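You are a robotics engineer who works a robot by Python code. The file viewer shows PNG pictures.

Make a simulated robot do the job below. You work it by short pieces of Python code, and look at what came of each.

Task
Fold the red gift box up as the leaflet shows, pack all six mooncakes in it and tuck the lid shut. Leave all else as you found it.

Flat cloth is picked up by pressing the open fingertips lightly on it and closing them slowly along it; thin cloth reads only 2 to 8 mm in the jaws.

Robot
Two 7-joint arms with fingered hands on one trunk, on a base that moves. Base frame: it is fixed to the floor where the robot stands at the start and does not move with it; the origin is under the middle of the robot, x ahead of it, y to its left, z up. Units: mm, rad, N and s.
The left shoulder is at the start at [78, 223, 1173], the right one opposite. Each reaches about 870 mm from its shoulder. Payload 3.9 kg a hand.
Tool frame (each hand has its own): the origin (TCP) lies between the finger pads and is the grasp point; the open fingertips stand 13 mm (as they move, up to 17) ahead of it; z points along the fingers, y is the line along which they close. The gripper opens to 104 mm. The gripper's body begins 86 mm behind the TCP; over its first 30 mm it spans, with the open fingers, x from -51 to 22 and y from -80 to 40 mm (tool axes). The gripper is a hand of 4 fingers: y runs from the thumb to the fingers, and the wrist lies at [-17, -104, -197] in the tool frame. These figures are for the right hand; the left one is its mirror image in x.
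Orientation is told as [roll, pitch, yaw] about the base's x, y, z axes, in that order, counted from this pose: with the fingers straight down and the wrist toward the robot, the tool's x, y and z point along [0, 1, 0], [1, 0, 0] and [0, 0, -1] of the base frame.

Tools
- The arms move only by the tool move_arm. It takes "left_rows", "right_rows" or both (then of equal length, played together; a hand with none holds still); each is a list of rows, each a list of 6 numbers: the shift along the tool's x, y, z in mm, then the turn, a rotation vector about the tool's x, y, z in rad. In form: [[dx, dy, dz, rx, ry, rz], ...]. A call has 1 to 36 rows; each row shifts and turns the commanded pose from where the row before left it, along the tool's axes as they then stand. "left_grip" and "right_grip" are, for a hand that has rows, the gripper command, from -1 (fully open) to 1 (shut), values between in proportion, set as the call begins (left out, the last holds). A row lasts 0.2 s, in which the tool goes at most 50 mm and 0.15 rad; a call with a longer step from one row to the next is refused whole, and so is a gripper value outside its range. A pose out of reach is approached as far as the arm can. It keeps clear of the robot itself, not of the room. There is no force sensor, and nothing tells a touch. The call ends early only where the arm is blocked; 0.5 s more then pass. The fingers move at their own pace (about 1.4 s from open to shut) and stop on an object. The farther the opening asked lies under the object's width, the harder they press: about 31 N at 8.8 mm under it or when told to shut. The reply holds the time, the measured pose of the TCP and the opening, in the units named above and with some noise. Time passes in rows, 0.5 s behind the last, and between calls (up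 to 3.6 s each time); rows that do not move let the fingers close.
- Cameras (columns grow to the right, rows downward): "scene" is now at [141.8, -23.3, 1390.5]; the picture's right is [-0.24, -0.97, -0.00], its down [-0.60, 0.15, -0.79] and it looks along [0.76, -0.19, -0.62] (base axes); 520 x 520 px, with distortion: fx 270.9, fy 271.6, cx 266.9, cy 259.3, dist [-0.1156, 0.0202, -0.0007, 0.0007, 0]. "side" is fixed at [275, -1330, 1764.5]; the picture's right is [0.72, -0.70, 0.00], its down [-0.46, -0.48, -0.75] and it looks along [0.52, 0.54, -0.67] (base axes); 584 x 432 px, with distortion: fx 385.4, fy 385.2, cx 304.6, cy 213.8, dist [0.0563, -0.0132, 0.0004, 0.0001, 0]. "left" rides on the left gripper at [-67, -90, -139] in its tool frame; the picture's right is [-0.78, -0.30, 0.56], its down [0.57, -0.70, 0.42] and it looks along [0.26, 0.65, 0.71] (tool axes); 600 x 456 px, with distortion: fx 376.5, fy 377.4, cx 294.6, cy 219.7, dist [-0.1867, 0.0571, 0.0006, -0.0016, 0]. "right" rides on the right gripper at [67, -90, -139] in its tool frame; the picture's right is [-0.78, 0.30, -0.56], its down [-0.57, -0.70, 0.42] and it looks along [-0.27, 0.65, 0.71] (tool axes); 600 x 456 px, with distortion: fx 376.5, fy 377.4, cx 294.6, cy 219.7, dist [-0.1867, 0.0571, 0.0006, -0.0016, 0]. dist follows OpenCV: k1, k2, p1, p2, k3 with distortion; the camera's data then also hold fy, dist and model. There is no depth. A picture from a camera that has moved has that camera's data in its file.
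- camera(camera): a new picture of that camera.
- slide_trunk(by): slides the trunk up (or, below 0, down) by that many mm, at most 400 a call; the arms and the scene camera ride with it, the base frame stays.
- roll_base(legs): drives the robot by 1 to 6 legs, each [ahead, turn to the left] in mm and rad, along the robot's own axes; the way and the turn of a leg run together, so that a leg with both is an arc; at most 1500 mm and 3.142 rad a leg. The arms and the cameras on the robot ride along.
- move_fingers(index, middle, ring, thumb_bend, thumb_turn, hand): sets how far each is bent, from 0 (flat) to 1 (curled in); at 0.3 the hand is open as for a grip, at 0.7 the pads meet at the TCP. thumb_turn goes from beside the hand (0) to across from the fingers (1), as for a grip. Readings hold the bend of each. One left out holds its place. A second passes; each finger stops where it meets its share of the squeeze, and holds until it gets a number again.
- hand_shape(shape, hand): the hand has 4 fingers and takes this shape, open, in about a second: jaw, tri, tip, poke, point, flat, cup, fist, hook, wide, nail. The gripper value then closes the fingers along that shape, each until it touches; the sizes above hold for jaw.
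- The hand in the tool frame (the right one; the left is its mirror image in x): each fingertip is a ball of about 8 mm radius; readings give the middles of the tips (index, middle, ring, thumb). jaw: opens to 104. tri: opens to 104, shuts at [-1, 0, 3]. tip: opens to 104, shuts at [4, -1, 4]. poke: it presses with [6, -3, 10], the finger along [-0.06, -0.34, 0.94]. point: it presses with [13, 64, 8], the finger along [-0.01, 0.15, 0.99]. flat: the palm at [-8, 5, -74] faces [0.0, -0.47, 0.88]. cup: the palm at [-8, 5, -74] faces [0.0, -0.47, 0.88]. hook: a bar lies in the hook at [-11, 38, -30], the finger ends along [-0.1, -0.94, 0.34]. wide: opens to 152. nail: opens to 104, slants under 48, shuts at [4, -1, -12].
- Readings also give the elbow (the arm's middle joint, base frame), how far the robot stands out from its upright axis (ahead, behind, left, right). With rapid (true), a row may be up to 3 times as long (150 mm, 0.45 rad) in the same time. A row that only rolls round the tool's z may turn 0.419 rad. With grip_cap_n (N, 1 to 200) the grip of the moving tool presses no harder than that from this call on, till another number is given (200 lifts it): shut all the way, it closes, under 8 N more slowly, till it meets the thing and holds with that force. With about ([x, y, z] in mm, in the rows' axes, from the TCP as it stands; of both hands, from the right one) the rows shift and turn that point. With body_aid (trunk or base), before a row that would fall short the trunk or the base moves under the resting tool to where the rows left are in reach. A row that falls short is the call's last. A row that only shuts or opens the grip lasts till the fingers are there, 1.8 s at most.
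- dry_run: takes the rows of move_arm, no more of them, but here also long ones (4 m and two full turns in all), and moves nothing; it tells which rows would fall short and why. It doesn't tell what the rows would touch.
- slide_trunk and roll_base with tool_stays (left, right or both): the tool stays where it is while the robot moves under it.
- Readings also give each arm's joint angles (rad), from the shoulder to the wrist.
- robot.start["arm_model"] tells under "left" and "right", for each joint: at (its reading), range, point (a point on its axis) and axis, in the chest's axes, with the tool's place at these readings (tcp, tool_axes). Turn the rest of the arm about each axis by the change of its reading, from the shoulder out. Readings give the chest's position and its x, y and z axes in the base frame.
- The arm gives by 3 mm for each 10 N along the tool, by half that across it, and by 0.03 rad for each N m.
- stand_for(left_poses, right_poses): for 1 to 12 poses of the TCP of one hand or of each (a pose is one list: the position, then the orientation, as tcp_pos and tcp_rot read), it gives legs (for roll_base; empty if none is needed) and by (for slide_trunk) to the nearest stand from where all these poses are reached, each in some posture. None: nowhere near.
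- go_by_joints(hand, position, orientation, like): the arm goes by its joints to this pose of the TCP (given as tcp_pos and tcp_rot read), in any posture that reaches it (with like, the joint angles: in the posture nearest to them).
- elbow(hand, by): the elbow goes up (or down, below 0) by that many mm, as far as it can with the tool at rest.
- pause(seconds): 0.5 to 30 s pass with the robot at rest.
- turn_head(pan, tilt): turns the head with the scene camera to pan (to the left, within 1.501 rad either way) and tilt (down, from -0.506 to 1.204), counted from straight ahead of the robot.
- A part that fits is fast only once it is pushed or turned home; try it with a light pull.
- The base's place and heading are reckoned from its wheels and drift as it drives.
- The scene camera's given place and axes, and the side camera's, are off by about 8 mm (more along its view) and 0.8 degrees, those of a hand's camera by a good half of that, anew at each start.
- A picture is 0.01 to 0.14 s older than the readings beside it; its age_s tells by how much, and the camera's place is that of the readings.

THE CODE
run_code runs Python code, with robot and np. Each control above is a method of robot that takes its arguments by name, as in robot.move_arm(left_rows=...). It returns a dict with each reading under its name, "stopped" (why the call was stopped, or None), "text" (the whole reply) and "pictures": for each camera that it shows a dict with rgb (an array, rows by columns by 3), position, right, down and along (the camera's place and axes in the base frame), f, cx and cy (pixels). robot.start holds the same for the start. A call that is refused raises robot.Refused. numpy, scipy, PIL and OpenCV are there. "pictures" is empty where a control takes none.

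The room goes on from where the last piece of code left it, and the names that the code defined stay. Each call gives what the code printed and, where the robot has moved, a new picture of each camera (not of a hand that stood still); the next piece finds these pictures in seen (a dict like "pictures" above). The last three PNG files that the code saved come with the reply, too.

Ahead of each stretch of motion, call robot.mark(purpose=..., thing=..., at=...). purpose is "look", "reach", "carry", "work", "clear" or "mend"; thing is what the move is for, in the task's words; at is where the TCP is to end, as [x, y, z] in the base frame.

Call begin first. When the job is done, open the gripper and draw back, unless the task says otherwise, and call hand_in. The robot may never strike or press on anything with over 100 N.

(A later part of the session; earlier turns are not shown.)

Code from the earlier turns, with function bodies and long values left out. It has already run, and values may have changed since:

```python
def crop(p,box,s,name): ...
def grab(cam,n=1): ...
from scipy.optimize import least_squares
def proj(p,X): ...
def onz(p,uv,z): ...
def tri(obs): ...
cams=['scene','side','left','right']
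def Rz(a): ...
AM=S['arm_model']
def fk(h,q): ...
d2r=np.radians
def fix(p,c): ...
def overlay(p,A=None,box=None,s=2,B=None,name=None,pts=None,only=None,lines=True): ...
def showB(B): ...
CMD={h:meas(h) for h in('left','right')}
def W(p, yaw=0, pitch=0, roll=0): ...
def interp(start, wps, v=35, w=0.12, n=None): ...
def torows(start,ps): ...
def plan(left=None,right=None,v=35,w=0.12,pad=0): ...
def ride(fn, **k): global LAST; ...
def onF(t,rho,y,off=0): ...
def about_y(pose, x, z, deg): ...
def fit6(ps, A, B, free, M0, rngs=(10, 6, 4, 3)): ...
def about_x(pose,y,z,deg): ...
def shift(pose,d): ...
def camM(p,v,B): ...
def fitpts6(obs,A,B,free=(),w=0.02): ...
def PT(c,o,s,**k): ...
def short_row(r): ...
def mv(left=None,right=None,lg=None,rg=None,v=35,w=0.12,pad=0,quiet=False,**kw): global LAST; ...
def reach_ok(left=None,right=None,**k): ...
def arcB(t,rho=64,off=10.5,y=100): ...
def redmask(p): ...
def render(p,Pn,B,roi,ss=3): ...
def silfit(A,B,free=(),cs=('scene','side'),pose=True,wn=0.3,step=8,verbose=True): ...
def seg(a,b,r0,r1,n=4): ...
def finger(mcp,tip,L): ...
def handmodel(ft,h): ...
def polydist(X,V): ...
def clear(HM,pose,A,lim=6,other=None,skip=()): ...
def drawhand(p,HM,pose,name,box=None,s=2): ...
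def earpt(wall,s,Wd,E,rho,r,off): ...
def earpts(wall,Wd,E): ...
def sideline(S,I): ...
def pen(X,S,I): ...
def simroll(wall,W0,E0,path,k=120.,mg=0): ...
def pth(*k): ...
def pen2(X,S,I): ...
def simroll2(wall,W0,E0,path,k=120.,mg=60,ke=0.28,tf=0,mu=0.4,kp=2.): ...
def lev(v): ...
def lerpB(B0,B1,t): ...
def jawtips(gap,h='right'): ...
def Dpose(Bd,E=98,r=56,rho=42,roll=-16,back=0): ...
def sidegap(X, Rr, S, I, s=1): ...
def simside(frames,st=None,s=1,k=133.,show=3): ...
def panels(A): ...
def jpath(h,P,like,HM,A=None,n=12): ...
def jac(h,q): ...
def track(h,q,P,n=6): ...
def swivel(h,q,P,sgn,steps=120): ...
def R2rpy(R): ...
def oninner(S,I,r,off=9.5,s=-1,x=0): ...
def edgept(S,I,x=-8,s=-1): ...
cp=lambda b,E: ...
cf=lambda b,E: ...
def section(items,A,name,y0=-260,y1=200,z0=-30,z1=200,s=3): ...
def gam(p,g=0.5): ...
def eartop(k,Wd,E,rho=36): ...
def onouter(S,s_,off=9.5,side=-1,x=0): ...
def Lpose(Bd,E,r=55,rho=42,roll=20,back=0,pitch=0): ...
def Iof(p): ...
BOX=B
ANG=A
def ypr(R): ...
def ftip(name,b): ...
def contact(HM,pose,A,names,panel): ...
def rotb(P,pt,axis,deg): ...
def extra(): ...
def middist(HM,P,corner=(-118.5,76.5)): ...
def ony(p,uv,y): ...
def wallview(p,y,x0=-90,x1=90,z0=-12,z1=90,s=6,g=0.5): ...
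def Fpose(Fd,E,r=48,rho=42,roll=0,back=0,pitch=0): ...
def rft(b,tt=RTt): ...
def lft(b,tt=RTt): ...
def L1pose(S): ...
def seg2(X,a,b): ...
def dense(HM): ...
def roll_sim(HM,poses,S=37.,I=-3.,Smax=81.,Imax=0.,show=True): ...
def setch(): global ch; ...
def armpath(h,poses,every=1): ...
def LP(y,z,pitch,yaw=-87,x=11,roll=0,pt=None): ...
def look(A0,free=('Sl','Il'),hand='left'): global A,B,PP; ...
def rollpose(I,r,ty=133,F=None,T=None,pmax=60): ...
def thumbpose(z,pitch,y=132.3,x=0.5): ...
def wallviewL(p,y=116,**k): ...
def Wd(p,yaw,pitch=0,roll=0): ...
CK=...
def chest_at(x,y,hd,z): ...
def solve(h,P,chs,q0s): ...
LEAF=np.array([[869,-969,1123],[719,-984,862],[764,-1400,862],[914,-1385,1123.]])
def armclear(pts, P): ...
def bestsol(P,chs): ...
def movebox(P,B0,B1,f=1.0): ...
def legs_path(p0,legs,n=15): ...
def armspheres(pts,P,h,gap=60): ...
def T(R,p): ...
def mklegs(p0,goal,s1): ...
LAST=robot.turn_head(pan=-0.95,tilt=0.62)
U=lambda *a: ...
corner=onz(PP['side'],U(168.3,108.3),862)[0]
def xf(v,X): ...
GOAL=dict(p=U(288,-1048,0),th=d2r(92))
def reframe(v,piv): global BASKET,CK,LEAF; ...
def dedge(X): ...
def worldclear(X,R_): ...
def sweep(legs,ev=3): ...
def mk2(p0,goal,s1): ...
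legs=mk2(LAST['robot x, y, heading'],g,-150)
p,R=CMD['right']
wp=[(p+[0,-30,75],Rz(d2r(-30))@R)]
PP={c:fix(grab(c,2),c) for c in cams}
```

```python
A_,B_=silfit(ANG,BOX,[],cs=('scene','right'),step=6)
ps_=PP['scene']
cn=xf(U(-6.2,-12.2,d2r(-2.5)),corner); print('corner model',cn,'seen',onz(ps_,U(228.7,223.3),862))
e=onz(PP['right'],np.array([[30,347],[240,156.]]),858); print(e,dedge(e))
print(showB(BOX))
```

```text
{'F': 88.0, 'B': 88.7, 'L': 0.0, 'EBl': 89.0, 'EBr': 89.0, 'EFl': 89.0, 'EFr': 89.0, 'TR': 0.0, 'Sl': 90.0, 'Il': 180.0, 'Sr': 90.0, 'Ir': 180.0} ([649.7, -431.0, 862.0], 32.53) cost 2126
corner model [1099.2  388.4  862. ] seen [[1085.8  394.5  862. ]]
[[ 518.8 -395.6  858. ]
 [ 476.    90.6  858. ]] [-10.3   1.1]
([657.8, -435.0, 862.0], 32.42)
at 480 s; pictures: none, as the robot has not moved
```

```python
reframe(U(-5.3,0.7,d2r(0.4)),U(248,-806,0)); print(showB(BOX))
g=(GOAL['p'][0]+4,GOAL['p'][1],GOAL['th']); p0=LAST['robot x, y, heading']
v=least_squares(lambda v:np.array(legs_path(p0,[v],8)[-1][:2])-g[:2],[-260,-0.2]).x; print(g,v,np.degrees(p0[2]+v[1]))
sweep([v])
ride(robot.roll_base,legs=[[float(v[0]),float(v[1])]]); extra()
PP={c:fix(grab(c,2),c) for c in cams}
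A_,B_=silfit(ANG,BOX,[],cs=('scene','right'),step=6)
overlay(PP['right'],s=2,B=B_,name='b.png')
```

```text
([649.9, -431.4, 862.0], 32.82)
(np.float64(265.63030629734004), np.float64(-1063.4616355335406), np.float64(1.5690509975429023)) [-258.9   -0.2] 88.00027448436347
248 -806 99.9 base 23 L 337 R {'box': 45, 'leaf': 223, 'basket': 262, 'counter': 333, 'backwall': 387}
256 -857 97.5 base 28 L 311 R {'box': 50, 'leaf': 173, 'basket': 265, 'counter': 333, 'backwall': 385}
261 -908 95.1 base 36 L 285 R {'box': 60, 'leaf': 139, 'basket': 251, 'counter': 333, 'backwall': 372}
265 -960 92.7 base 35 L 259 R {'box': 80, 'leaf': 128, 'basket': 242, 'counter': 333, 'backwall': 361}
266 -1012 90.4 base 27 L 246 R {'box': 129, 'leaf': 132, 'basket': 242, 'counter': 333, 'backwall': 354}
266 -1063 88.0 base 23 L 233 R {'box': 191, 'leaf': 138, 'basket': 242, 'counter': 333, 'backwall': 350}
None [267.6, -1066.1, 1.542] [264.8, -1065.3, 1343.7]
['clock: 482.6']
{'F': 88.0, 'B': 88.7, 'L': 0.0, 'EBl': 89.0, 'EBr': 89.0, 'EFl': 89.0, 'EFr': 89.0, 'TR': 0.0, 'Sl': 90.0, 'Il': 180.0, 'Sr': 90.0, 'Ir': 180.0} ([650.5, -432.1, 862.0], 32.61) cost 1319
at 483 s; pictures: scene, right, left, side, b.png
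```

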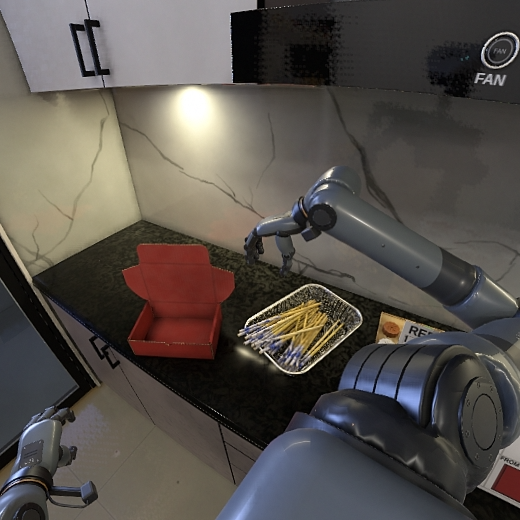

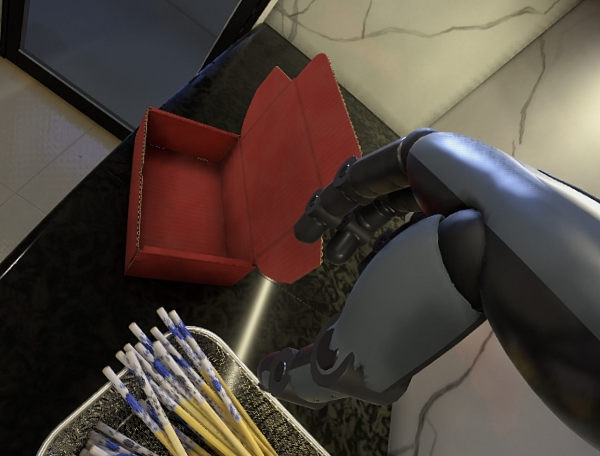

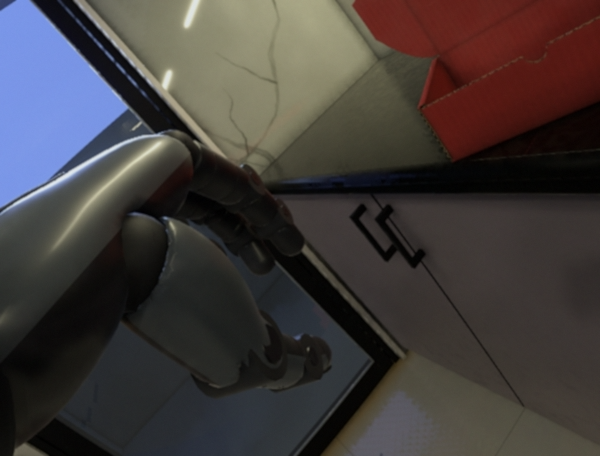

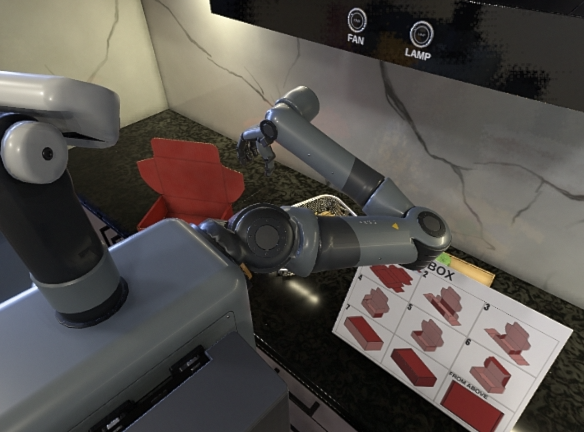

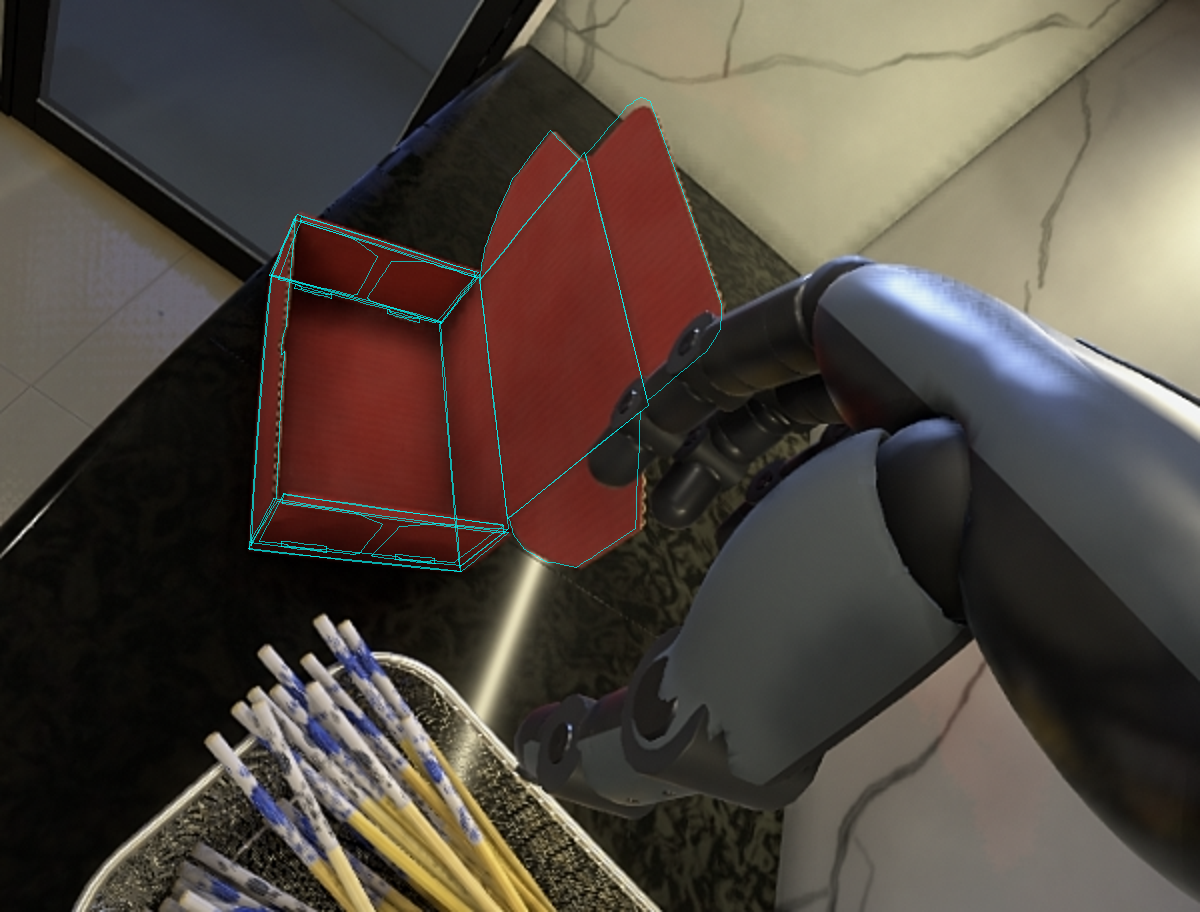

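```python
BOX.update(B_)
print(LAST['text'])
H1=Wd([1010,-1030,1020],-75,3)
mid=Wd([880,-780,1120],10,3)
ps=plan(None,[mid,H1],45,0.14,0)['right']; print(len(ps))
r=robot.dry_run(right_rows=torows(CMD['right'],ps)); print({k:v for k,v in r.items() if k!='pictures'})
out=armpath('right',ps,2)
for (q,e,Wp),P in list(zip(out,ps))[::3]: print(worldclear(*armspheres(Wp,P,'right')))
print(AM['right']['range'])
```

```text
clock: 482.6
left_tcp_pos: [279.6, -528.0, 978.4]
left_tcp_rot: [-0.004, -0.493, 1.079]
left_finger_gap: 42.6
left_shape: jaw
left_bend: [0.53, 0.53, 0.53, 0.54, 1.0]
left_fingertips: [[-8.7, 29.3, 3.6], [11.2, 29.2, 3.7], [32.3, 29.5, 0.4], [-0.3, -30.8, 2.7]]
left_joint angles: [1.737, 0.555, -2.548, 1.868, -0.408, -1.028, 2.787]
left_elbow: [9.7, -684.9, 1405.9]
right_tcp_pos: [740.7, -710.8, 1213.4]
right_tcp_rot: [0.004, -0.088, 1.636]
right_finger_gap: 59.2
right_shape: jaw
right_bend: [0.47, 0.47, 0.47, 0.47, 1.0]
right_fingertips: [[10.3, 37.5, 4.3], [-10.9, 37.8, 2.7], [-33.4, 38.5, 0.4], [0.5, -38.2, 3.3]]
right_joint angles: [-0.819, 1.031, 1.04, 2.414, 1.463, -1.204, 0.108]
right_elbow: [730.6, -1160.1, 1273.4]
trunk travel left (down, up): [-798.0, 142.0]
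robot x, y, heading: [267.6, -1066.1, 1.542]
stands out: [593.0, 241.0, 326.0, 535.0]
chest position: [264.8, -1065.3, 1343.7]
chest axes: [[0.0281, 0.9996, -0.0003], [-0.9996, 0.0281, 0.0], [0.0, 0.0003, 1.0]]
head pan, tilt: [-0.948, 0.618]
22
{'stopped': None, 'text': 'every row is in reach\nright fingertips at the last pose, as now bent (base frame): [[1021.0, -1069.0, 1017.0], [1001.0, -1076.0, 1018.0], [979.0, -1081.0, 1021.0], [993.0, -999.0, 1014.0]]', 'every row is in reach': '', 'right fingertips at the last pose, as now bent (base frame)': [[1021.0, -1069.0, 1017.0], [1001.0, -1076.0, 1018.0], [979.0, -1081.0, 1021.0], [993.0, -999.0, 1014.0]]}
0 err 0.000 q [-0.85, 1.01, 1.02, 2.42, 1.36, -1.18, 0.22] elbow [  725. -1165.  1274.] wrist [ 767. -835. 1390.]
2 err 0.000 q [-0.91, 0.97, 0.97, 2.45, 1.12, -1.18, 0.48] elbow [  715. -1180.  1273.] wrist [ 760. -846. 1374.]
4 err 0.000 q [-0.93, 0.95, 0.89, 2.46, 0.9, -1.22, 0.75] elbow [  710. -1186.  1271.] wrist [ 755. -848. 1358.]
6 err 0.000 q [-0.92, 0.96, 0.81, 2.43, 0.72, -1.31, 1.01] elbow [  711. -1184.  1269.] wrist [ 754. -843. 1343.]
8 err 0.000 q [-0.89, 0.98, 0.73, 2.37, 0.6, -1.42, 1.25] elbow [  716. -1175.  1266.] wrist [ 758. -832. 1327.]
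10 err 0.000 q [-0.84, 1.02, 0.65, 2.29, 0.54, -1.55, 1.47] elbow [  724. -1161.  1263.] wrist [ 770. -817. 1311.]
12 err 0.000 q [-0.85, 0.96, 0.64, 2.25, 0.49, -1.66, 1.63] elbow [  714. -1171.  1254.] wrist [ 788. -831. 1293.]
14 err 0.000 q [-0.85, 0.91, 0.63, 2.17, 0.47, -1.75, 1.77] elbow [  705. -1177.  1244.] wrist [ 814. -846. 1274.]
16 err 0.000 q [-0.82, 0.87, 0.64, 2.06, 0.46, -1.83, 1.89] elbow [  699. -1177.  1232.] wrist [ 849. -862. 1256.]
18 err 0.000 q [-0.78, 0.84, 0.65, 1.91, 0.47, -1.89, 2.01] elbow [  696. -1173.  1221.] wrist [ 890. -882. 1238.]
20 err 0.000 q [-0.72, 0.84, 0.68, 1.72, 0.49, -1.94, 2.11] elbow [  697. -1162.  1211.] wrist [ 938. -908. 1220.]
21 err 0.000 q [-0.69, 0.84, 0.69, 1.61, 0.5, -1.95, 2.15] elbow [  700. -1154.  1207.] wrist [ 964. -924. 1211.]
{'box': 191, 'leaf': 140, 'basket': 233, 'counter': 324, 'backwall': 348}
{'box': 187, 'leaf': 149, 'basket': 208, 'counter': 299, 'backwall': 305}
{'box': 199, 'leaf': 147, 'basket': 183, 'counter': 275, 'backwall': 265}
{'box': 232, 'leaf': 137, 'basket': 159, 'counter': 250, 'backwall': 231}
{'box': 256, 'leaf': 129, 'basket': 132, 'counter': 224, 'backwall': 203}
{'box': 275, 'leaf': 101, 'basket': 107, 'counter': 196, 'backwall': 184}
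{'box': 335, 'leaf': 66, 'basket': 102, 'counter': 169, 'backwall': 161}
{'box': 389, 'leaf': 38, 'basket': 126, 'counter': 142, 'backwall': 101}
[[-1.15192, 2.96706], [-0.40143, 2.56563], [-2.56563, 2.56563], [0.03491, 2.51327], [-2.86234, 2.86234], [-2.00713, 2.00713], [-3.00197, 3.00197]]
at 483 s; pictures: scene, side
```

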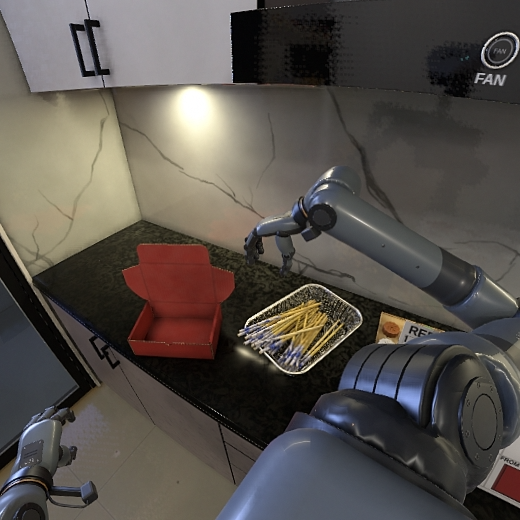

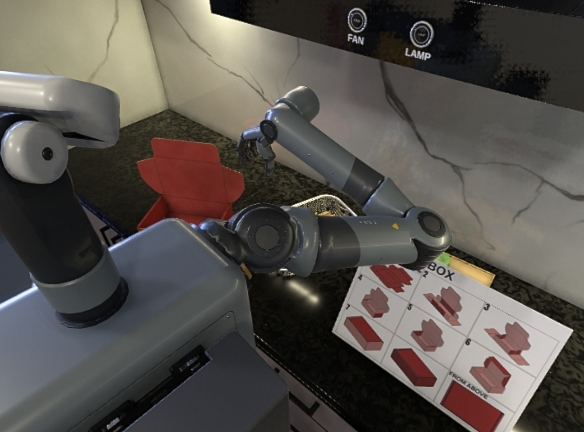

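```python
qa=np.array([-0.922, 1.321, 0.887, 2.037, 1.983, -1.016, -0.7]); qb=np.array([-0.82, 1.03, 1.04, 2.414, 1.461, -1.203, 0.112])
ch=(np.zeros(3),np.eye(3)); Pa=fk('right',qa)[:2]; Pb=fk('right',qb)[:2]; q=qa.copy()
for P in interp(Pa,[Pb],10,0.04): q,e=track('right',q,P)
print(q.round(2),fk('right',q)[2][3].round(),fk('right',qb)[2][3].round(),fk('right',qa)[2][3].round())
setch()
PP={c:fix(grab(c,2),c) for c in cams}
print('hood corner',tri([(PP['scene'],U(233,82)),(PP['side'],U(211,13))]))
crop(PP['scene'],(340,270,520,400),6,'a.png'); crop(PP['side'],(320,190,584,432),4,'b.png')
print(LEAF.round(),proj(PP['scene'],LEAF[:1]),proj(PP['side'],LEAF))
```

```text
[-1.1  1.1  1.2  2.4  1.6 -1.   0.1] [-100. -468.    6.] [ -80. -467.  -71.] [ -40. -495.   -6.]
hood corner (array([ 700.3, -672.5, 1558.6]), [array([0.3, 0.3]), array([-0.2, -0.3])])
[[  845. -1006.  1123.]
 [  695. -1015.   862.]
 [  724. -1433.   862.]
 [  875. -1423.  1123.]] [[403.6 318.9]] [[374.3 228.2]
 [331.3 331.1]
 [496.2 449.6]
 [571.7 329.3]]
at 483 s; pictures: a.png, b.png
```

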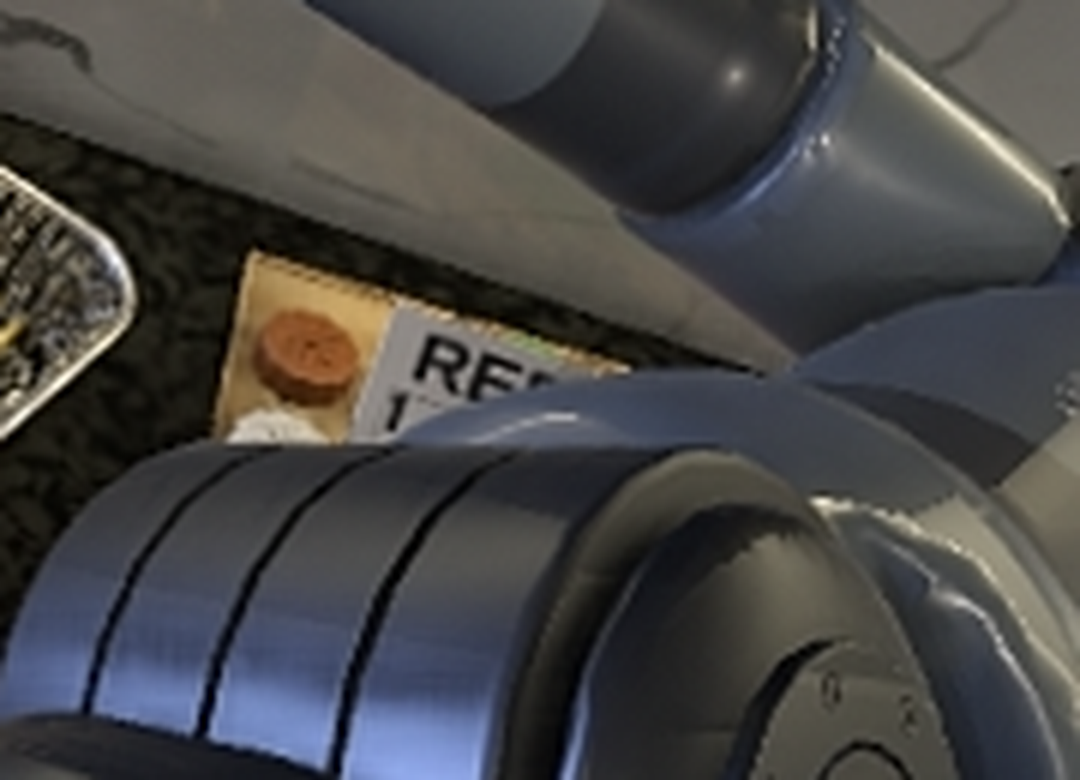

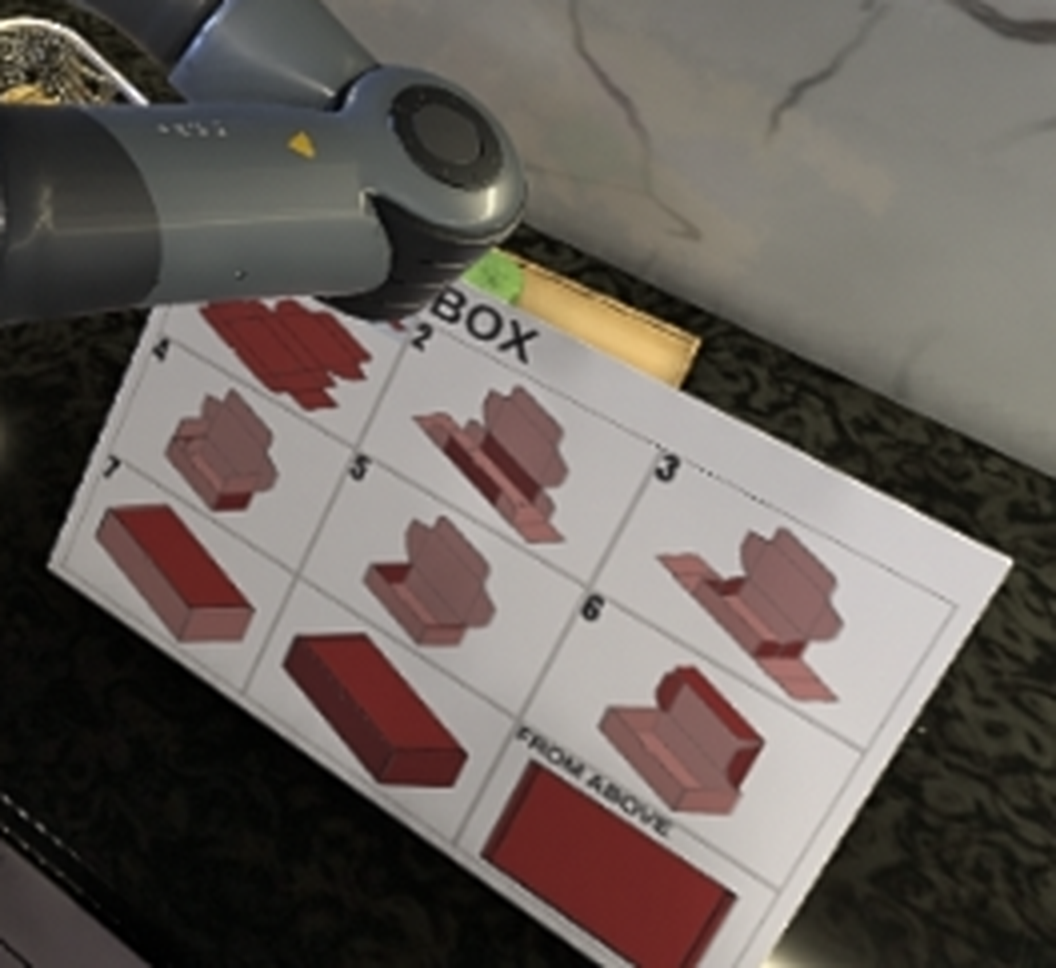

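```python
HOOD=np.array([[700,-672,1555],[1150,-645,1555],[1200,-1560,1555],[755,-1590,1555.]])
_wc=worldclear
def wclear(X,R_):
    o=_wc(X,R_); o['hood']=int((polydist(X,HOOD)-R_).min()); return o
def armat(q,h='right'):
    p,R,pts,_=fk(h,q); return (ch[0]+ch[1]@p,ch[1]@R),ch[0]+pts@ch[1].T
def swivels(P,q0,h='right',n=60,st=0.04):
    # self-motion family through the solution near q0
    q,e=track(h,np.array(q0,float),P,30); out=[q]; rg=np.array(AM[h]['range'])
    for sg in(1,-1):
        qq=q.copy(); prev=None
        for i in range(n):
            J=jac(h,qq)[3]; nv=np.linalg.svd(J)[2][-1]
            if prev is None: nv=nv*sg*np.sign(nv[2] or 1)
            elif nv@prev<0: nv=-nv
            prev=nv; qq,e=track(h,qq+nv*st,P,4)
            if e>2e-3 or (np.minimum(qq-rg[:,0],rg[:,1]-qq)<0.02).any(): break
            out=out+[qq] if sg>0 else [qq]+out
    return out
setch()
H1=Wd([1010,-1010,1030],-75,3)
fam=swivels(H1,[-0.28,1.57,-1.23,1.07,1.52,-0.56,2.28],n=80,st=0.05)
for q in fam[::6]:
    P,pts=armat(q); print(q.round(2).tolist(),pts[3].round(),wclear(*armspheres(pts,P,'right')))
```

```text
[1.85, 2.44, -2.54, 1.67, 1.16, -1.52, 2.5] [  738. -1120.  1383.] {'box': 375, 'leaf': 111, 'basket': 114, 'counter': 152, 'backwall': 99, 'hood': 112}
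[1.64, 2.34, -2.47, 1.69, 1.28, -1.41, 2.54] [  744. -1101.  1414.] {'box': 375, 'leaf': 111, 'basket': 114, 'counter': 152, 'backwall': 99, 'hood': 82}
[1.42, 2.26, -2.35, 1.71, 1.39, -1.32, 2.57] [  747. -1082.  1435.] {'box': 375, 'leaf': 111, 'basket': 114, 'counter': 152, 'backwall': 99, 'hood': 60}
[1.19, 2.21, -2.19, 1.72, 1.47, -1.25, 2.58] [  749. -1065.  1450.] {'box': 375, 'leaf': 111, 'basket': 114, 'counter': 152, 'backwall': 99, 'hood': 46}
[0.97, 2.18, -2.02, 1.73, 1.54, -1.19, 2.58] [  749. -1050.  1459.] {'box': 375, 'leaf': 111, 'basket': 114, 'counter': 152, 'backwall': 99, 'hood': 36}
[0.74, 2.16, -1.84, 1.74, 1.6, -1.14, 2.58] [  749. -1038.  1467.] {'box': 375, 'leaf': 111, 'basket': 114, 'counter': 152, 'backwall': 99, 'hood': 29}
[0.51, 2.15, -1.66, 1.74, 1.66, -1.1, 2.58] [  749. -1026.  1472.] {'box': 375, 'leaf': 111, 'basket': 114, 'counter': 152, 'backwall': 99, 'hood': 23}
[0.29, 2.15, -1.48, 1.74, 1.72, -1.06, 2.57] [  748. -1015.  1477.] {'box': 375, 'leaf': 111, 'basket': 114, 'counter': 152, 'backwall': 99, 'hood': 19}
[0.07, 2.16, -1.29, 1.73, 1.78, -1.02, 2.57] [  746. -1003.  1480.] {'box': 375, 'leaf': 111, 'basket': 114, 'counter': 152, 'backwall': 99, 'hood': 15}
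[-0.16, 2.17, -1.11, 1.72, 1.85, -0.98, 2.55] [ 744. -989. 1483.] {'box': 375, 'leaf': 111, 'basket': 114, 'counter': 152, 'backwall': 99, 'hood': 12}
[-0.38, 2.2, -0.94, 1.71, 1.93, -0.93, 2.53] [ 741. -974. 1485.] {'box': 375, 'leaf': 111, 'basket': 114, 'counter': 152, 'backwall': 99, 'hood': 10}
[-0.6, 2.25, -0.78, 1.69, 2.03, -0.87, 2.5] [ 737. -954. 1485.] {'box': 375, 'leaf': 111, 'basket': 114, 'counter': 152, 'backwall': 99, 'hood': 10}
[-0.81, 2.31, -0.65, 1.67, 2.16, -0.81, 2.44] [ 731. -930. 1483.] {'box': 375, 'leaf': 111, 'basket': 114, 'counter': 152, 'backwall': 99, 'hood': 12}
[-1.0, 2.39, -0.57, 1.63, 2.33, -0.75, 2.36] [ 723. -903. 1476.] {'box': 375, 'leaf': 111, 'basket': 114, 'counter': 152, 'backwall': 99, 'hood': 19}
at 483 s; pictures: none, as the robot has not moved
```

```python
print(np.round(AM['right']['axis'],2).tolist())
def simpath(q,wps,P0=None,h='right',gap=60,v=25,w=0.08,verbose=0):
    P0=P0 or armat(q,h)[0]; worst={}; q=np.array(q,float); rg=np.array(AM[h]['range']); mm=9; emax=0; qs=[]
    for i,P in enumerate(interp(P0,[x[:2] for x in wps],v,w)):
        q,e=track(h,q,P); emax=max(emax,e); pts=armat(q,h)[1]; c=wclear(*armspheres(pts,P,h,gap)); qs.append(q)
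        for k in c: worst[k]=min(worst.get(k,999),c[k])
        mm=min(mm,np.minimum(q-rg[:,0],rg[:,1]-q).min())
        if verbose and i%verbose==0: print('  ',P[0].round(),q.round(2).tolist(),pts[3].round(),c)
    return q,worst,round(mm,2),round(emax,3)
for H in (Wd([1010,-1010,1030],-75,3),Wd([1060,-1040,1000],-50,3)):
  fam=swivels(H,[-0.69, 0.84, 0.69, 1.61, 0.5, -1.95, 2.15],n=80,st=0.05)
  for q in fam[::6]:
    P,pts=armat(q); c=wclear(*armspheres(pts,P,'right'))
    o=[]
    for k,yw in(('green',-52),('purple',-72),('white',-92)):
        q2,w_,mm,e=simpath(q,[Wd([*CK[k],940],yw,3),Wd([*CK[k],882],yw,3)]); o.append((k,w_['leaf'],int(armat(q2)[1][3][2]),mm,e))
    print(q.round(2).tolist(),pts[3].round(),c['leaf'],c['hood'],o)
  print()
```

```text
[[0.0, -0.96, 0.3], [-0.82, 0.17, 0.55], [-0.27, -0.96, -0.1], [0.02, -0.11, 0.99], [0.87, 0.48, 0.04], [0.44, -0.83, 0.33], [0.6, 0.0, -0.8]]
[-1.13, 1.28, 0.59, 1.66, 1.11, -1.67, 2.5] [  746. -1150.  1347.] 102 148 [('green', 7, 1262, np.float64(0.02), np.float64(0.0)), ('purple', -1, 1260, np.float64(0.0), np.float64(0.0)), ('white', 0, 1263, np.float64(0.09), np.float64(0.0))]
[-0.97, 1.15, 0.59, 1.65, 0.94, -1.79, 2.42] [  736. -1159.  1304.] 86 185 [('green', -4, 1241, np.float64(0.16), np.float64(0.0)), ('purple', -11, 1241, np.float64(0.11), np.float64(0.0)), ('white', -18, 1226, np.float64(0.2), np.float64(0.0))]
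[-0.83, 1.02, 0.62, 1.64, 0.76, -1.89, 2.33] [  725. -1158.  1261.] 68 216 [('green', -17, 1221, np.float64(0.21), np.float64(0.0)), ('purple', -21, 1220, np.float64(0.17), np.float64(0.0)), ('white', -30, 1192, np.float64(0.09), np.float64(0.0))]
[-0.69, 0.91, 0.66, 1.62, 0.57, -1.97, 2.21] [  712. -1148.  1220.] 49 237 [('green', -28, 1201, np.float64(0.13), np.float64(0.0)), ('purple', -29, 1199, np.float64(0.09), np.float64(0.0)), ('white', -31, 1161, np.float64(0.02), np.float64(0.0))]

[-1.13, 1.16, 0.52, 1.59, 0.82, -1.33, 2.1] [  730. -1176.  1328.] 75 166 [('green', -1, 1247, np.float64(0.06), np.float64(0.0)), ('purple', -7, 1248, np.float64(0.03), np.float64(0.0)), ('white', -15, 1233, np.float64(0.06), np.float64(0.0))]
[-0.98, 1.02, 0.57, 1.57, 0.67, -1.44, 1.99] [  716. -1183.  1283.] 59 204 [('green', -16, 1223, np.float64(0.2), np.float64(0.0)), ('purple', -20, 1223, np.float64(0.17), np.float64(0.0)), ('white', -30, 1193, np.float64(0.09), np.float64(0.0))]
[-0.84, 0.89, 0.64, 1.56, 0.51, -1.52, 1.86] [  702. -1179.  1239.] 41 232 [('green', -30, 1199, np.float64(0.33), np.float64(0.0)), ('purple', -30, 1197, np.float64(0.3), np.float64(0.0)), ('white', -30, 1157, np.float64(0.01), np.float64(0.0))]
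[-0.7, 0.78, 0.72, 1.53, 0.34, -1.58, 1.72] [  687. -1164.  1198.] 23 247 [('green', -40, 1176, np.float64(0.46), np.float64(0.0)), ('purple', -34, 1175, np.float64(0.44), np.float64(0.0)), ('white', -30, 1178, np.float64(0.01), np.float64(0.0))]
[-0.56, 0.68, 0.81, 1.51, 0.17, -1.61, 1.58] [  674. -1139.  1163.] 8 252 [('green', -43, 1157, np.float64(0.46), np.float64(0.0)), ('purple', -39, 1156, np.float64(0.41), np.float64(0.0)), ('white', -19, 1091, np.float64(0.0), np.float64(0.0))]
[-0.42, 0.59, 0.92, 1.48, -0.01, -1.62, 1.44] [  663. -1108.  1134.] -3 252 [('green', -45, 1142, np.float64(0.45), np.float64(0.0)), ('purple', -40, 1142, np.float64(0.4), np.float64(0.0)), ('white', -17, 1098, np.float64(0.0), np.float64(0.0))]
[-0.27, 0.53, 1.04, 1.45, -0.18, -1.6, 1.31] [  653. -1072.  1113.] -10 252 [('green', -46, 1131, np.float64(0.47), np.float64(0.0)), ('purple', -40, 1132, np.float64(0.42), np.float64(0.0)), ('white', -14, 1092, np.float64(0.05), np.float64(0.0))]
[-0.13, 0.48, 1.17, 1.42, -0.35, -1.56, 1.18] [  647. -1032.  1101.] -12 252 [('green', -48, 1125, np.float64(0.51), np.float64(0.0)), ('purple', -41, 1126, np.float64(0.46), np.float64(0.0)), ('white', -10, 1090, np.float64(0.12), np.float64(0.0))]
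[0.02, 0.45, 1.3, 1.39, -0.52, -1.5, 1.06] [ 643. -991. 1097.] -2 252 [('green', -47, 1123, np.float64(0.57), np.float64(0.0)), ('purple', -44, 1124, np.float64(0.52), np.float64(0.0)), ('white', 2, 1094, np.float64(0.2), np.float64(0.0))]
[0.18, 0.45, 1.45, 1.36, -0.69, -1.42, 0.95] [ 641. -950. 1101.] 12 252 [('green', -46, 1124, np.float64(0.64), np.float64(0.0)), ('purple', -46, 1126, np.float64(0.6), np.float64(0.0)), ('white', 16, 1101, np.float64(0.29), np.float64(0.0))]
[0.33, 0.46, 1.6, 1.34, -0.85, -1.32, 0.85] [ 643. -910. 1113.] 26 251 [('green', -35, 1130, np.float64(0.72), np.float64(0.0)), ('purple', -48, 1131, np.float64(0.69), np.float64(0.0)), ('white', 31, 1112, np.float64(0.39), np.float64(0.0))]
[0.47, 0.49, 1.74, 1.32, -1.01, -1.21, 0.77] [ 647. -874. 1132.] 41 251 [('green', -26, 1137, np.float64(0.69), np.float64(0.0)), ('purple', -47, 1138, np.float64(0.62), np.float64(0.0)), ('white', 45, 1125, np.float64(0.49), np.float64(0.0))]
[0.62, 0.55, 1.89, 1.3, -1.18, -1.1, 0.71] [ 654. -843. 1158.] 56 250 [('green', -18, 1147, np.float64(0.58), np.float64(0.0)), ('purple', -47, 1147, np.float64(0.46), np.float64(0.0)), ('white', 59, 1140, np.float64(0.58), np.float64(0.0))]
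[0.76, 0.61, 2.03, 1.28, -1.35, -0.97, 0.66] [ 663. -819. 1189.] 68 247 [('green', -11, 1159, np.float64(0.42), np.float64(0.0)), ('purple', -44, 1157, np.float64(0.3), np.float64(0.0)), ('white', 69, 1156, np.float64(0.46), np.float64(0.0))]
[0.88, 0.69, 2.16, 1.27, -1.53, -0.84, 0.64] [ 673. -802. 1222.] 78 238 [('green', -6, 1171, np.float64(0.25), np.float64(0.0)), ('purple', -42, 1167, np.float64(0.15), np.float64(0.0)), ('white', 79, 1172, np.float64(0.33), np.float64(0.0))]
[1.0, 0.78, 2.29, 1.27, -1.72, -0.72, 0.65] [ 684. -793. 1256.] 87 221 [('green', 0, 1183, np.float64(0.09), np.float64(0.0)), ('purple', -36, 1177, np.float64(0.01), np.float64(0.0)), ('white', 86, 1187, np.float64(0.22), np.float64(0.0))]
at 483 s; pictures: none, as the robot has not moved
```

```python
ch0=(ch[0].copy(),ch[1].copy())
qA=[-0.28,1.57,-1.23,1.07,1.52,-0.56,2.28]
for dz in(-80,-40,0,25):
    ch=(ch0[0]+[0,0,dz],ch0[1]); print('dz',dz)
    for k,yws in(('green',(-30,-52,-75)),('purple',(-50,-72,-95)),('yellow',(-60,-85,-105)),('pink',(-30,-60,-92)),('white',(-30,-60,-92)),('orange',(-20,-45,-70))):
        o=[]
        for yw in yws:
            P=Wd([*CK[k],882],yw,3); q,e=track('right',np.array([-0.2,1.8,-1.3,1.3,1.6,-0.7,2.3]),P,40)
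            if e>3e-3: o.append((yw,None)); continue
            pts=armat(q)[1]; c=wclear(*armspheres(pts,P,'right')); o.append((yw,c['leaf'],int(pts[3][2]),int(np.linalg.norm(pts[5]-pts[1]))))
        print('  ',k,o)
ch=ch0
```

```text
dz -80
   green [(-30, 33, 1338, 547), (-52, 41, 1325, 564), (-75, 41, 1287, 599)]
   purple [(-50, 23, 1339, 538), (-72, 36, 1320, 565), (-95, 36, 1278, 605)]
   yellow [(-60, None), (-85, 20, 1354, 517), (-105, 35, 1329, 554)]
   pink [(-30, -12, 1382, 466), (-60, 14, 1372, 494), (-92, 42, 1334, 550)]
   white [(-30, -25, 1375, 434), (-60, 31, 1381, 466), (-92, 54, 1345, 524)]
   orange [(-20, 23, 1361, 508), (-45, 41, 1346, 531), (-70, 53, 1310, 571)]
dz -40
   green [(-30, 36, 1344, 560), (-52, 44, 1330, 579), (-75, 42, 1288, 613)]
   purple [(-50, 26, 1348, 553), (-72, 39, 1327, 580), (-95, 35, 1278, 619)]
   yellow [(-60, None), (-85, 23, 1362, 534), (-105, 39, 1335, 569)]
   pink [(-30, None), (-60, 17, 1378, 511), (-92, 45, 1339, 565)]
   white [(-30, -15, 1398, 452), (-60, 31, 1385, 484), (-92, 56, 1351, 540)]
   orange [(-20, 26, 1367, 525), (-45, 43, 1350, 547), (-70, 56, 1314, 585)]
dz 0
   green [(-30, 37, 1347, 577), (-52, 44, 1330, 596), (-75, 36, 1280, 629)]
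   purple [(-50, 28, 1352, 571), (-72, 39, 1328, 597), (-95, 26, 1264, 635)]
   yellow [(-60, None), (-85, 24, 1367, 552), (-105, 39, 1338, 587)]
   pink [(-30, None), (-60, 18, 1381, 530), (-92, 46, 1341, 582)]
   white [(-30, None), (-60, 39, 1394, 506), (-92, 57, 1353, 558)]
   orange [(-20, 27, 1369, 544), (-45, 44, 1352, 565), (-70, 56, 1313, 602)]
dz 25
   green [(-30, 36, 1346, 589), (-52, 42, 1327, 608), (-75, 23, 1260, 640)]
   purple [(-50, 28, 1353, 583), (-72, 38, 1326, 609), (-95, None)]
   yellow [(-60, None), (-85, 24, 1368, 565), (-105, 38, 1337, 599)]
   pink [(-30, None), (-60, 19, 1382, 543), (-92, 45, 1339, 594)]
   white [(-30, None), (-60, 45, 1398, 520), (-92, 57, 1353, 570)]
   orange [(-20, 27, 1369, 556), (-45, 44, 1352, 577), (-70, 54, 1310, 614)]
at 483 s; pictures: none, as the robot has not moved
```

```python
pr=PP['right']; ps_=PP['scene']
crop(ps_,(200,270,380,390),6,'a.png')
print(tri([(pr,U(107,370)),(ps_,U(241,337))]),tri([(pr,U(161,311)),(ps_,U(242,321))]))
P=Wd([*CK['purple'],882],-72,3); q,e=track('right',np.array([-0.2,1.8,-1.3,1.3,1.6,-0.7,2.3]),P,40)
wps=[Wd([*CK['purple'],935],-72,3),Wd([1040,-950,990],-40,3),Wd([900,-720,1040],40,3),Wd([700,-580,1030],110,3),W([0,0,150],90,3),W([0,0,15],90,3)]
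print(simpath(q,wps,verbose=3))
```

```text
(array([ 682.7, -705.1, 1014.3]), [array([  5.9, -36. ]), array([11.5,  2.7])]) (array([ 703.2, -664.5, 1033.6]), [array([ 3.3, -7.1]), array([2.2, 1.4])])
   [ 1066. -1192.   900.] [-0.3, 1.67, -1.34, 1.18, 1.85, -0.6, 2.32] [  779. -1035.  1347.] {'box': 506, 'leaf': 52, 'basket': 203, 'counter': 21, 'backwall': 62, 'hood': 149}
   [ 1064. -1168.   940.] [-0.31, 1.84, -1.34, 1.38, 1.8, -0.57, 2.36] [  775. -1021.  1394.] {'box': 503, 'leaf': 77, 'basket': 202, 'counter': 62, 'backwall': 70, 'hood': 102}
   [ 1056. -1095.   957.] [-0.26, 1.97, -1.29, 1.57, 1.55, -0.59, 2.5] [  768. -1007.  1428.] {'box': 453, 'leaf': 78, 'basket': 156, 'counter': 79, 'backwall': 93, 'hood': 68}
   [ 1048. -1023.   974.] [-0.22, 2.05, -1.22, 1.69, 1.38, -0.64, 2.55] [ 760. -999. 1450.] {'box': 395, 'leaf': 83, 'basket': 111, 'counter': 95, 'backwall': 91, 'hood': 46}
   [1040. -950.  990.] [-0.17, 2.09, -1.14, 1.75, 1.28, -0.71, 2.52] [ 755. -994. 1461.] {'box': 332, 'leaf': 108, 'basket': 52, 'counter': 112, 'backwall': 90, 'hood': 34}
   [1017. -912.  998.] [-0.18, 2.16, -1.14, 1.88, 1.04, -0.64, 2.59] [ 746. -990. 1481.] {'box': 287, 'leaf': 103, 'basket': 37, 'counter': 120, 'backwall': 106, 'hood': 15}
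   [ 993. -873. 1007.] [-0.17, 2.22, -1.14, 1.96, 0.79, -0.58, 2.64] [ 737. -987. 1495.] {'box': 252, 'leaf': 108, 'basket': 37, 'counter': 128, 'backwall': 120, 'hood': 1}
   [ 970. -835. 1015.] [-0.14, 2.26, -1.16, 2.01, 0.56, -0.52, 2.67] [ 731. -988. 1504.] {'box': 230, 'leaf': 119, 'basket': 45, 'counter': 137, 'backwall': 135, 'hood': -8}
   [ 947. -797. 1023.] [-0.09, 2.28, -1.17, 2.02, 0.34, -0.46, 2.67] [ 728. -990. 1509.] {'box': 218, 'leaf': 136, 'basket': 54, 'counter': 145, 'backwall': 154, 'hood': -13}
   [ 923. -758. 1032.] [-0.03, 2.27, -1.17, 2.01, 0.16, -0.39, 2.64] [ 728. -995. 1510.] {'box': 214, 'leaf': 154, 'basket': 62, 'counter': 153, 'backwall': 174, 'hood': -13}
   [ 900. -720. 1040.] [0.04, 2.25, -1.17, 1.98, -0.01, -0.29, 2.6] [ 731. -999. 1505.] {'box': 173, 'leaf': 174, 'basket': 70, 'counter': 162, 'backwall': 193, 'hood': -9}
   [ 862. -694. 1038.] [0.16, 2.21, -1.22, 1.97, -0.23, -0.22, 2.58] [  738. -1006.  1495.] {'box': 123, 'leaf': 185, 'basket': 69, 'counter': 160, 'backwall': 230, 'hood': 0}
   [ 825. -668. 1036.] [0.3, 2.15, -1.27, 1.94, -0.43, -0.12, 2.57] [  747. -1010.  1479.] {'box': 81, 'leaf': 200, 'basket': 67, 'counter': 158, 'backwall': 269, 'hood': 16}
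   [ 788. -641. 1034.] [0.6, 2.07, -1.47, 1.89, -0.64, 0.01, 2.54] [  757. -1011.  1456.] {'box': 45, 'leaf': 206, 'basket': 65, 'counter': 156, 'backwall': 311, 'hood': 39}
   [ 750. -615. 1032.] [1.04, 1.99, -1.84, 1.88, -0.51, 0.09, 2.2] [  765. -1001.  1435.] {'box': 36, 'leaf': 213, 'basket': 63, 'counter': 154, 'backwall': 336, 'hood': 60}
   [ 712. -589. 1031.] [1.12, 1.89, -1.88, 1.84, -0.37, 0.18, 1.93] [ 769. -975. 1423.] {'box': 58, 'leaf': 225, 'basket': 61, 'counter': 152, 'backwall': 345, 'hood': 72}
   [ 686. -538. 1025.] [1.16, 1.71, -1.86, 1.67, -0.39, 0.28, 1.92] [ 767. -926. 1403.] {'box': 58, 'leaf': 239, 'basket': 63, 'counter': 147, 'backwall': 348, 'hood': 92}
   [ 665. -474. 1017.] [1.2, 1.49, -1.84, 1.43, -0.36, 0.39, 1.9] [ 752. -867. 1378.] {'box': 43, 'leaf': 245, 'basket': 105, 'counter': 139, 'backwall': 359, 'hood': 117}
   [ 651. -432.  990.] [1.15, 1.28, -1.8, 1.19, -0.29, 0.47, 1.81] [ 730. -825. 1344.] {'box': 21, 'leaf': 248, 'basket': 138, 'counter': 111, 'backwall': 366, 'hood': 150}
   [ 651. -432.  922.] [0.99, 1.14, -1.72, 1.04, -0.19, 0.44, 1.65] [ 716. -815. 1294.] {'box': 14, 'leaf': 227, 'basket': 114, 'counter': 44, 'backwall': 366, 'hood': 192}
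(array([ 0.9,  1. , -1.7,  0.9, -0.1,  0.5,  1.5]), {'box': 13, 'leaf': 52, 'basket': 35, 'counter': 0, 'backwall': 62, 'hood': -14}, np.float64(0.29), np.float64(0.0))
at 483 s; pictures: a.png
```

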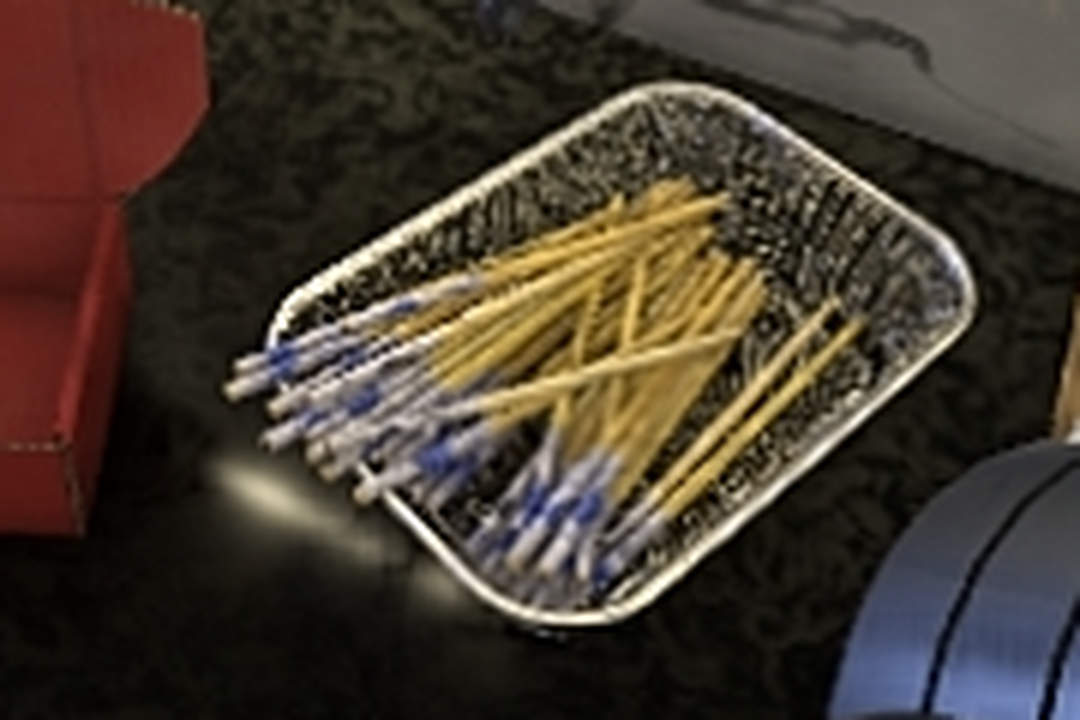

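```python
for a,b in(((161,311),(238,335)),((173,314),(239.5,331)),((107,370),(260,352)),((133,326),(245,338))): print(tri([(pr,U(*a)),(ps_,U(*b))]))
STICKS=np.array([[675,-630,1000],[665,-730,1000],[760,-760,975],[770,-620,975.]])
def wclear(X,R_):
    o=_wc(X,R_); o['hood']=int((polydist(X,HOOD)-R_).min()); o['sticks']=int((polydist(X,STICKS)-R_).min()); return o
ch=(ch0[0]+[0,0,-60],ch0[1])
qn=np.array(LAST['right_joint angles'])
def jpath(qa,qb,n=12,verbose=True,gap=60):
    worst={}
    for t in np.linspace(0,1,n+1):
        q=qa+(qb-qa)*t; P,pts=armat(q); c=wclear(*armspheres(pts,P,'right',gap))
        for k in c: worst[k]=min(worst.get(k,999),c[k])
        if verbose: print(round(t,2),P[0].round(),round(np.degrees(np.arccos(-P[1][2,2]))),pts[3].round(),c)
    return worst
for H in (Wd([1020,-960,1010],-70,3),Wd([1030,-1000,1000],-65,3)):
    qh,e=track('right',np.array([-0.2,2.1,-1.14,1.75,1.4,-0.8,2.5]),H,40); print(qh.round(2),e); jpath(qn,qh)
```

```text
(array([ 711. , -632.7,  951.7]), [array([ 0.4, -0.7]), array([0.3, 0.2])])
(array([ 723.6, -628.4,  953.6]), [array([ 0.4, -0.8]), array([0.3, 0.2])])
(array([ 698.8, -716.4,  952.8]), [array([ 0.1, -0.2]), array([0.1, 0. ])])
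(array([ 693.4, -675.2,  985.8]), [array([ 1.3, -3. ]), array([1. , 0.6])])
[-0.1  2.2 -1.   1.7  1.8 -1.1  2.5] 1.5158245029548805e-15
0.0 [ 739. -710. 1151.] 5 [  729. -1158.  1213.] {'box': 159, 'leaf': 95, 'basket': 180, 'counter': 272, 'backwall': 350, 'hood': 163, 'sticks': 147}
0.08 [ 705. -691. 1112.] 12 [  745. -1132.  1220.] {'box': 135, 'leaf': 86, 'basket': 138, 'counter': 230, 'backwall': 352, 'hood': 196, 'sticks': 98}
0.17 [ 676. -682. 1073.] 23 [  758. -1107.  1231.] {'box': 127, 'leaf': 84, 'basket': 89, 'counter': 181, 'backwall': 358, 'hood': 231, 'sticks': 46}
0.25 [ 656. -683. 1035.] 32 [  767. -1083.  1244.] {'box': 96, 'leaf': 87, 'basket': 46, 'counter': 134, 'backwall': 360, 'hood': 241, 'sticks': 0}
0.33 [ 648. -690.  998.] 40 [  774. -1061.  1259.] {'box': 78, 'leaf': 95, 'basket': 12, 'counter': 92, 'backwall': 352, 'hood': 230, 'sticks': -9}
0.42 [ 653. -704.  963.] 46 [  778. -1041.  1276.] {'box': 80, 'leaf': 103, 'basket': -9, 'counter': 57, 'backwall': 346, 'hood': 217, 'sticks': -10}
0.5 [ 674. -724.  933.] 48 [  779. -1023.  1296.] {'box': 113, 'leaf': 113, 'basket': -9, 'counter': 28, 'backwall': 344, 'hood': 199, 'sticks': -13}
0.58 [ 710. -749.  910.] 47 [  778. -1009.  1317.] {'box': 125, 'leaf': 123, 'basket': -15, 'counter': 6, 'backwall': 331, 'hood': 178, 'sticks': -16}
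0.67 [ 760. -779.  897.] 43 [ 774. -998. 1340.] {'box': 108, 'leaf': 129, 'basket': -15, 'counter': -4, 'backwall': 302, 'hood': 156, 'sticks': 5}
0.75 [ 820. -814.  899.] 36 [ 768. -990. 1363.] {'box': 129, 'leaf': 132, 'basket': -15, 'counter': 2, 'backwall': 261, 'hood': 132, 'sticks': 56}
0.83 [ 888. -855.  917.] 25 [ 760. -986. 1388.] {'box': 189, 'leaf': 132, 'basket': -10, 'counter': 27, 'backwall': 207, 'hood': 108, 'sticks': 120}
0.92 [ 957. -903.  954.] 13 [ 750. -985. 1412.] {'box': 264, 'leaf': 134, 'basket': 3, 'counter': 72, 'backwall': 154, 'hood': 83, 'sticks': 196}
1.0 [1020. -960. 1010.] 3 [ 737. -988. 1436.] {'box': 329, 'leaf': 132, 'basket': 63, 'counter': 132, 'backwall': 96, 'hood': 59, 'sticks': 267}
[-0.1  2.2 -1.1  1.8  1.8 -0.9  2.4] 1.1368683772161603e-15
0.0 [ 739. -710. 1151.] 5 [  729. -1158.  1213.] {'box': 159, 'leaf': 95, 'basket': 180, 'counter': 272, 'backwall': 350, 'hood': 163, 'sticks': 147}
0.08 [ 702. -690. 1110.] 12 [  745. -1132.  1221.] {'box': 134, 'leaf': 87, 'basket': 136, 'counter': 228, 'backwall': 354, 'hood': 199, 'sticks': 95}
0.17 [ 671. -681. 1068.] 22 [  758. -1107.  1232.] {'box': 128, 'leaf': 84, 'basket': 85, 'counter': 176, 'backwall': 362, 'hood': 237, 'sticks': 41}
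0.25 [ 649. -683. 1026.] 32 [  767. -1083.  1245.] {'box': 87, 'leaf': 88, 'basket': 41, 'counter': 126, 'backwall': 360, 'hood': 240, 'sticks': -8}
0.33 [ 639. -693.  986.] 40 [  774. -1061.  1261.] {'box': 71, 'leaf': 95, 'basket': 10, 'counter': 80, 'backwall': 352, 'hood': 228, 'sticks': -11}
0.42 [ 645. -711.  947.] 46 [  778. -1041.  1279.] {'box': 78, 'leaf': 102, 'basket': -7, 'counter': 41, 'backwall': 346, 'hood': 215, 'sticks': -14}
0.5 [ 667. -735.  914.] 48 [  779. -1024.  1299.] {'box': 117, 'leaf': 110, 'basket': -15, 'counter': 9, 'backwall': 344, 'hood': 197, 'sticks': -18}
0.58 [ 704. -765.  889.] 48 [  777. -1010.  1320.] {'box': 137, 'leaf': 116, 'basket': -14, 'counter': -9, 'backwall': 336, 'hood': 175, 'sticks': -17}
0.67 [ 757. -800.  875.] 43 [ 774. -999. 1343.] {'box': 133, 'leaf': 118, 'basket': -17, 'counter': -9, 'backwall': 305, 'hood': 152, 'sticks': 14}
0.75 [ 821. -840.  877.] 36 [ 767. -991. 1367.] {'box': 156, 'leaf': 114, 'basket': -15, 'counter': -9, 'backwall': 262, 'hood': 128, 'sticks': 62}
0.83 [ 893. -887.  897.] 26 [ 759. -986. 1392.] {'box': 218, 'leaf': 108, 'basket': -7, 'counter': 7, 'backwall': 204, 'hood': 103, 'sticks': 135}
0.92 [ 965. -940.  939.] 13 [ 747. -985. 1417.] {'box': 298, 'leaf': 105, 'basket': 36, 'counter': 55, 'backwall': 153, 'hood': 78, 'sticks': 204}
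1.0 [ 1030. -1000.  1000.] 3 [ 733. -988. 1442.] {'box': 365, 'leaf': 112, 'basket': 91, 'counter': 122, 'backwall': 100, 'hood': 54, 'sticks': 278}
at 483 s; pictures: none, as the robot has not moved
```

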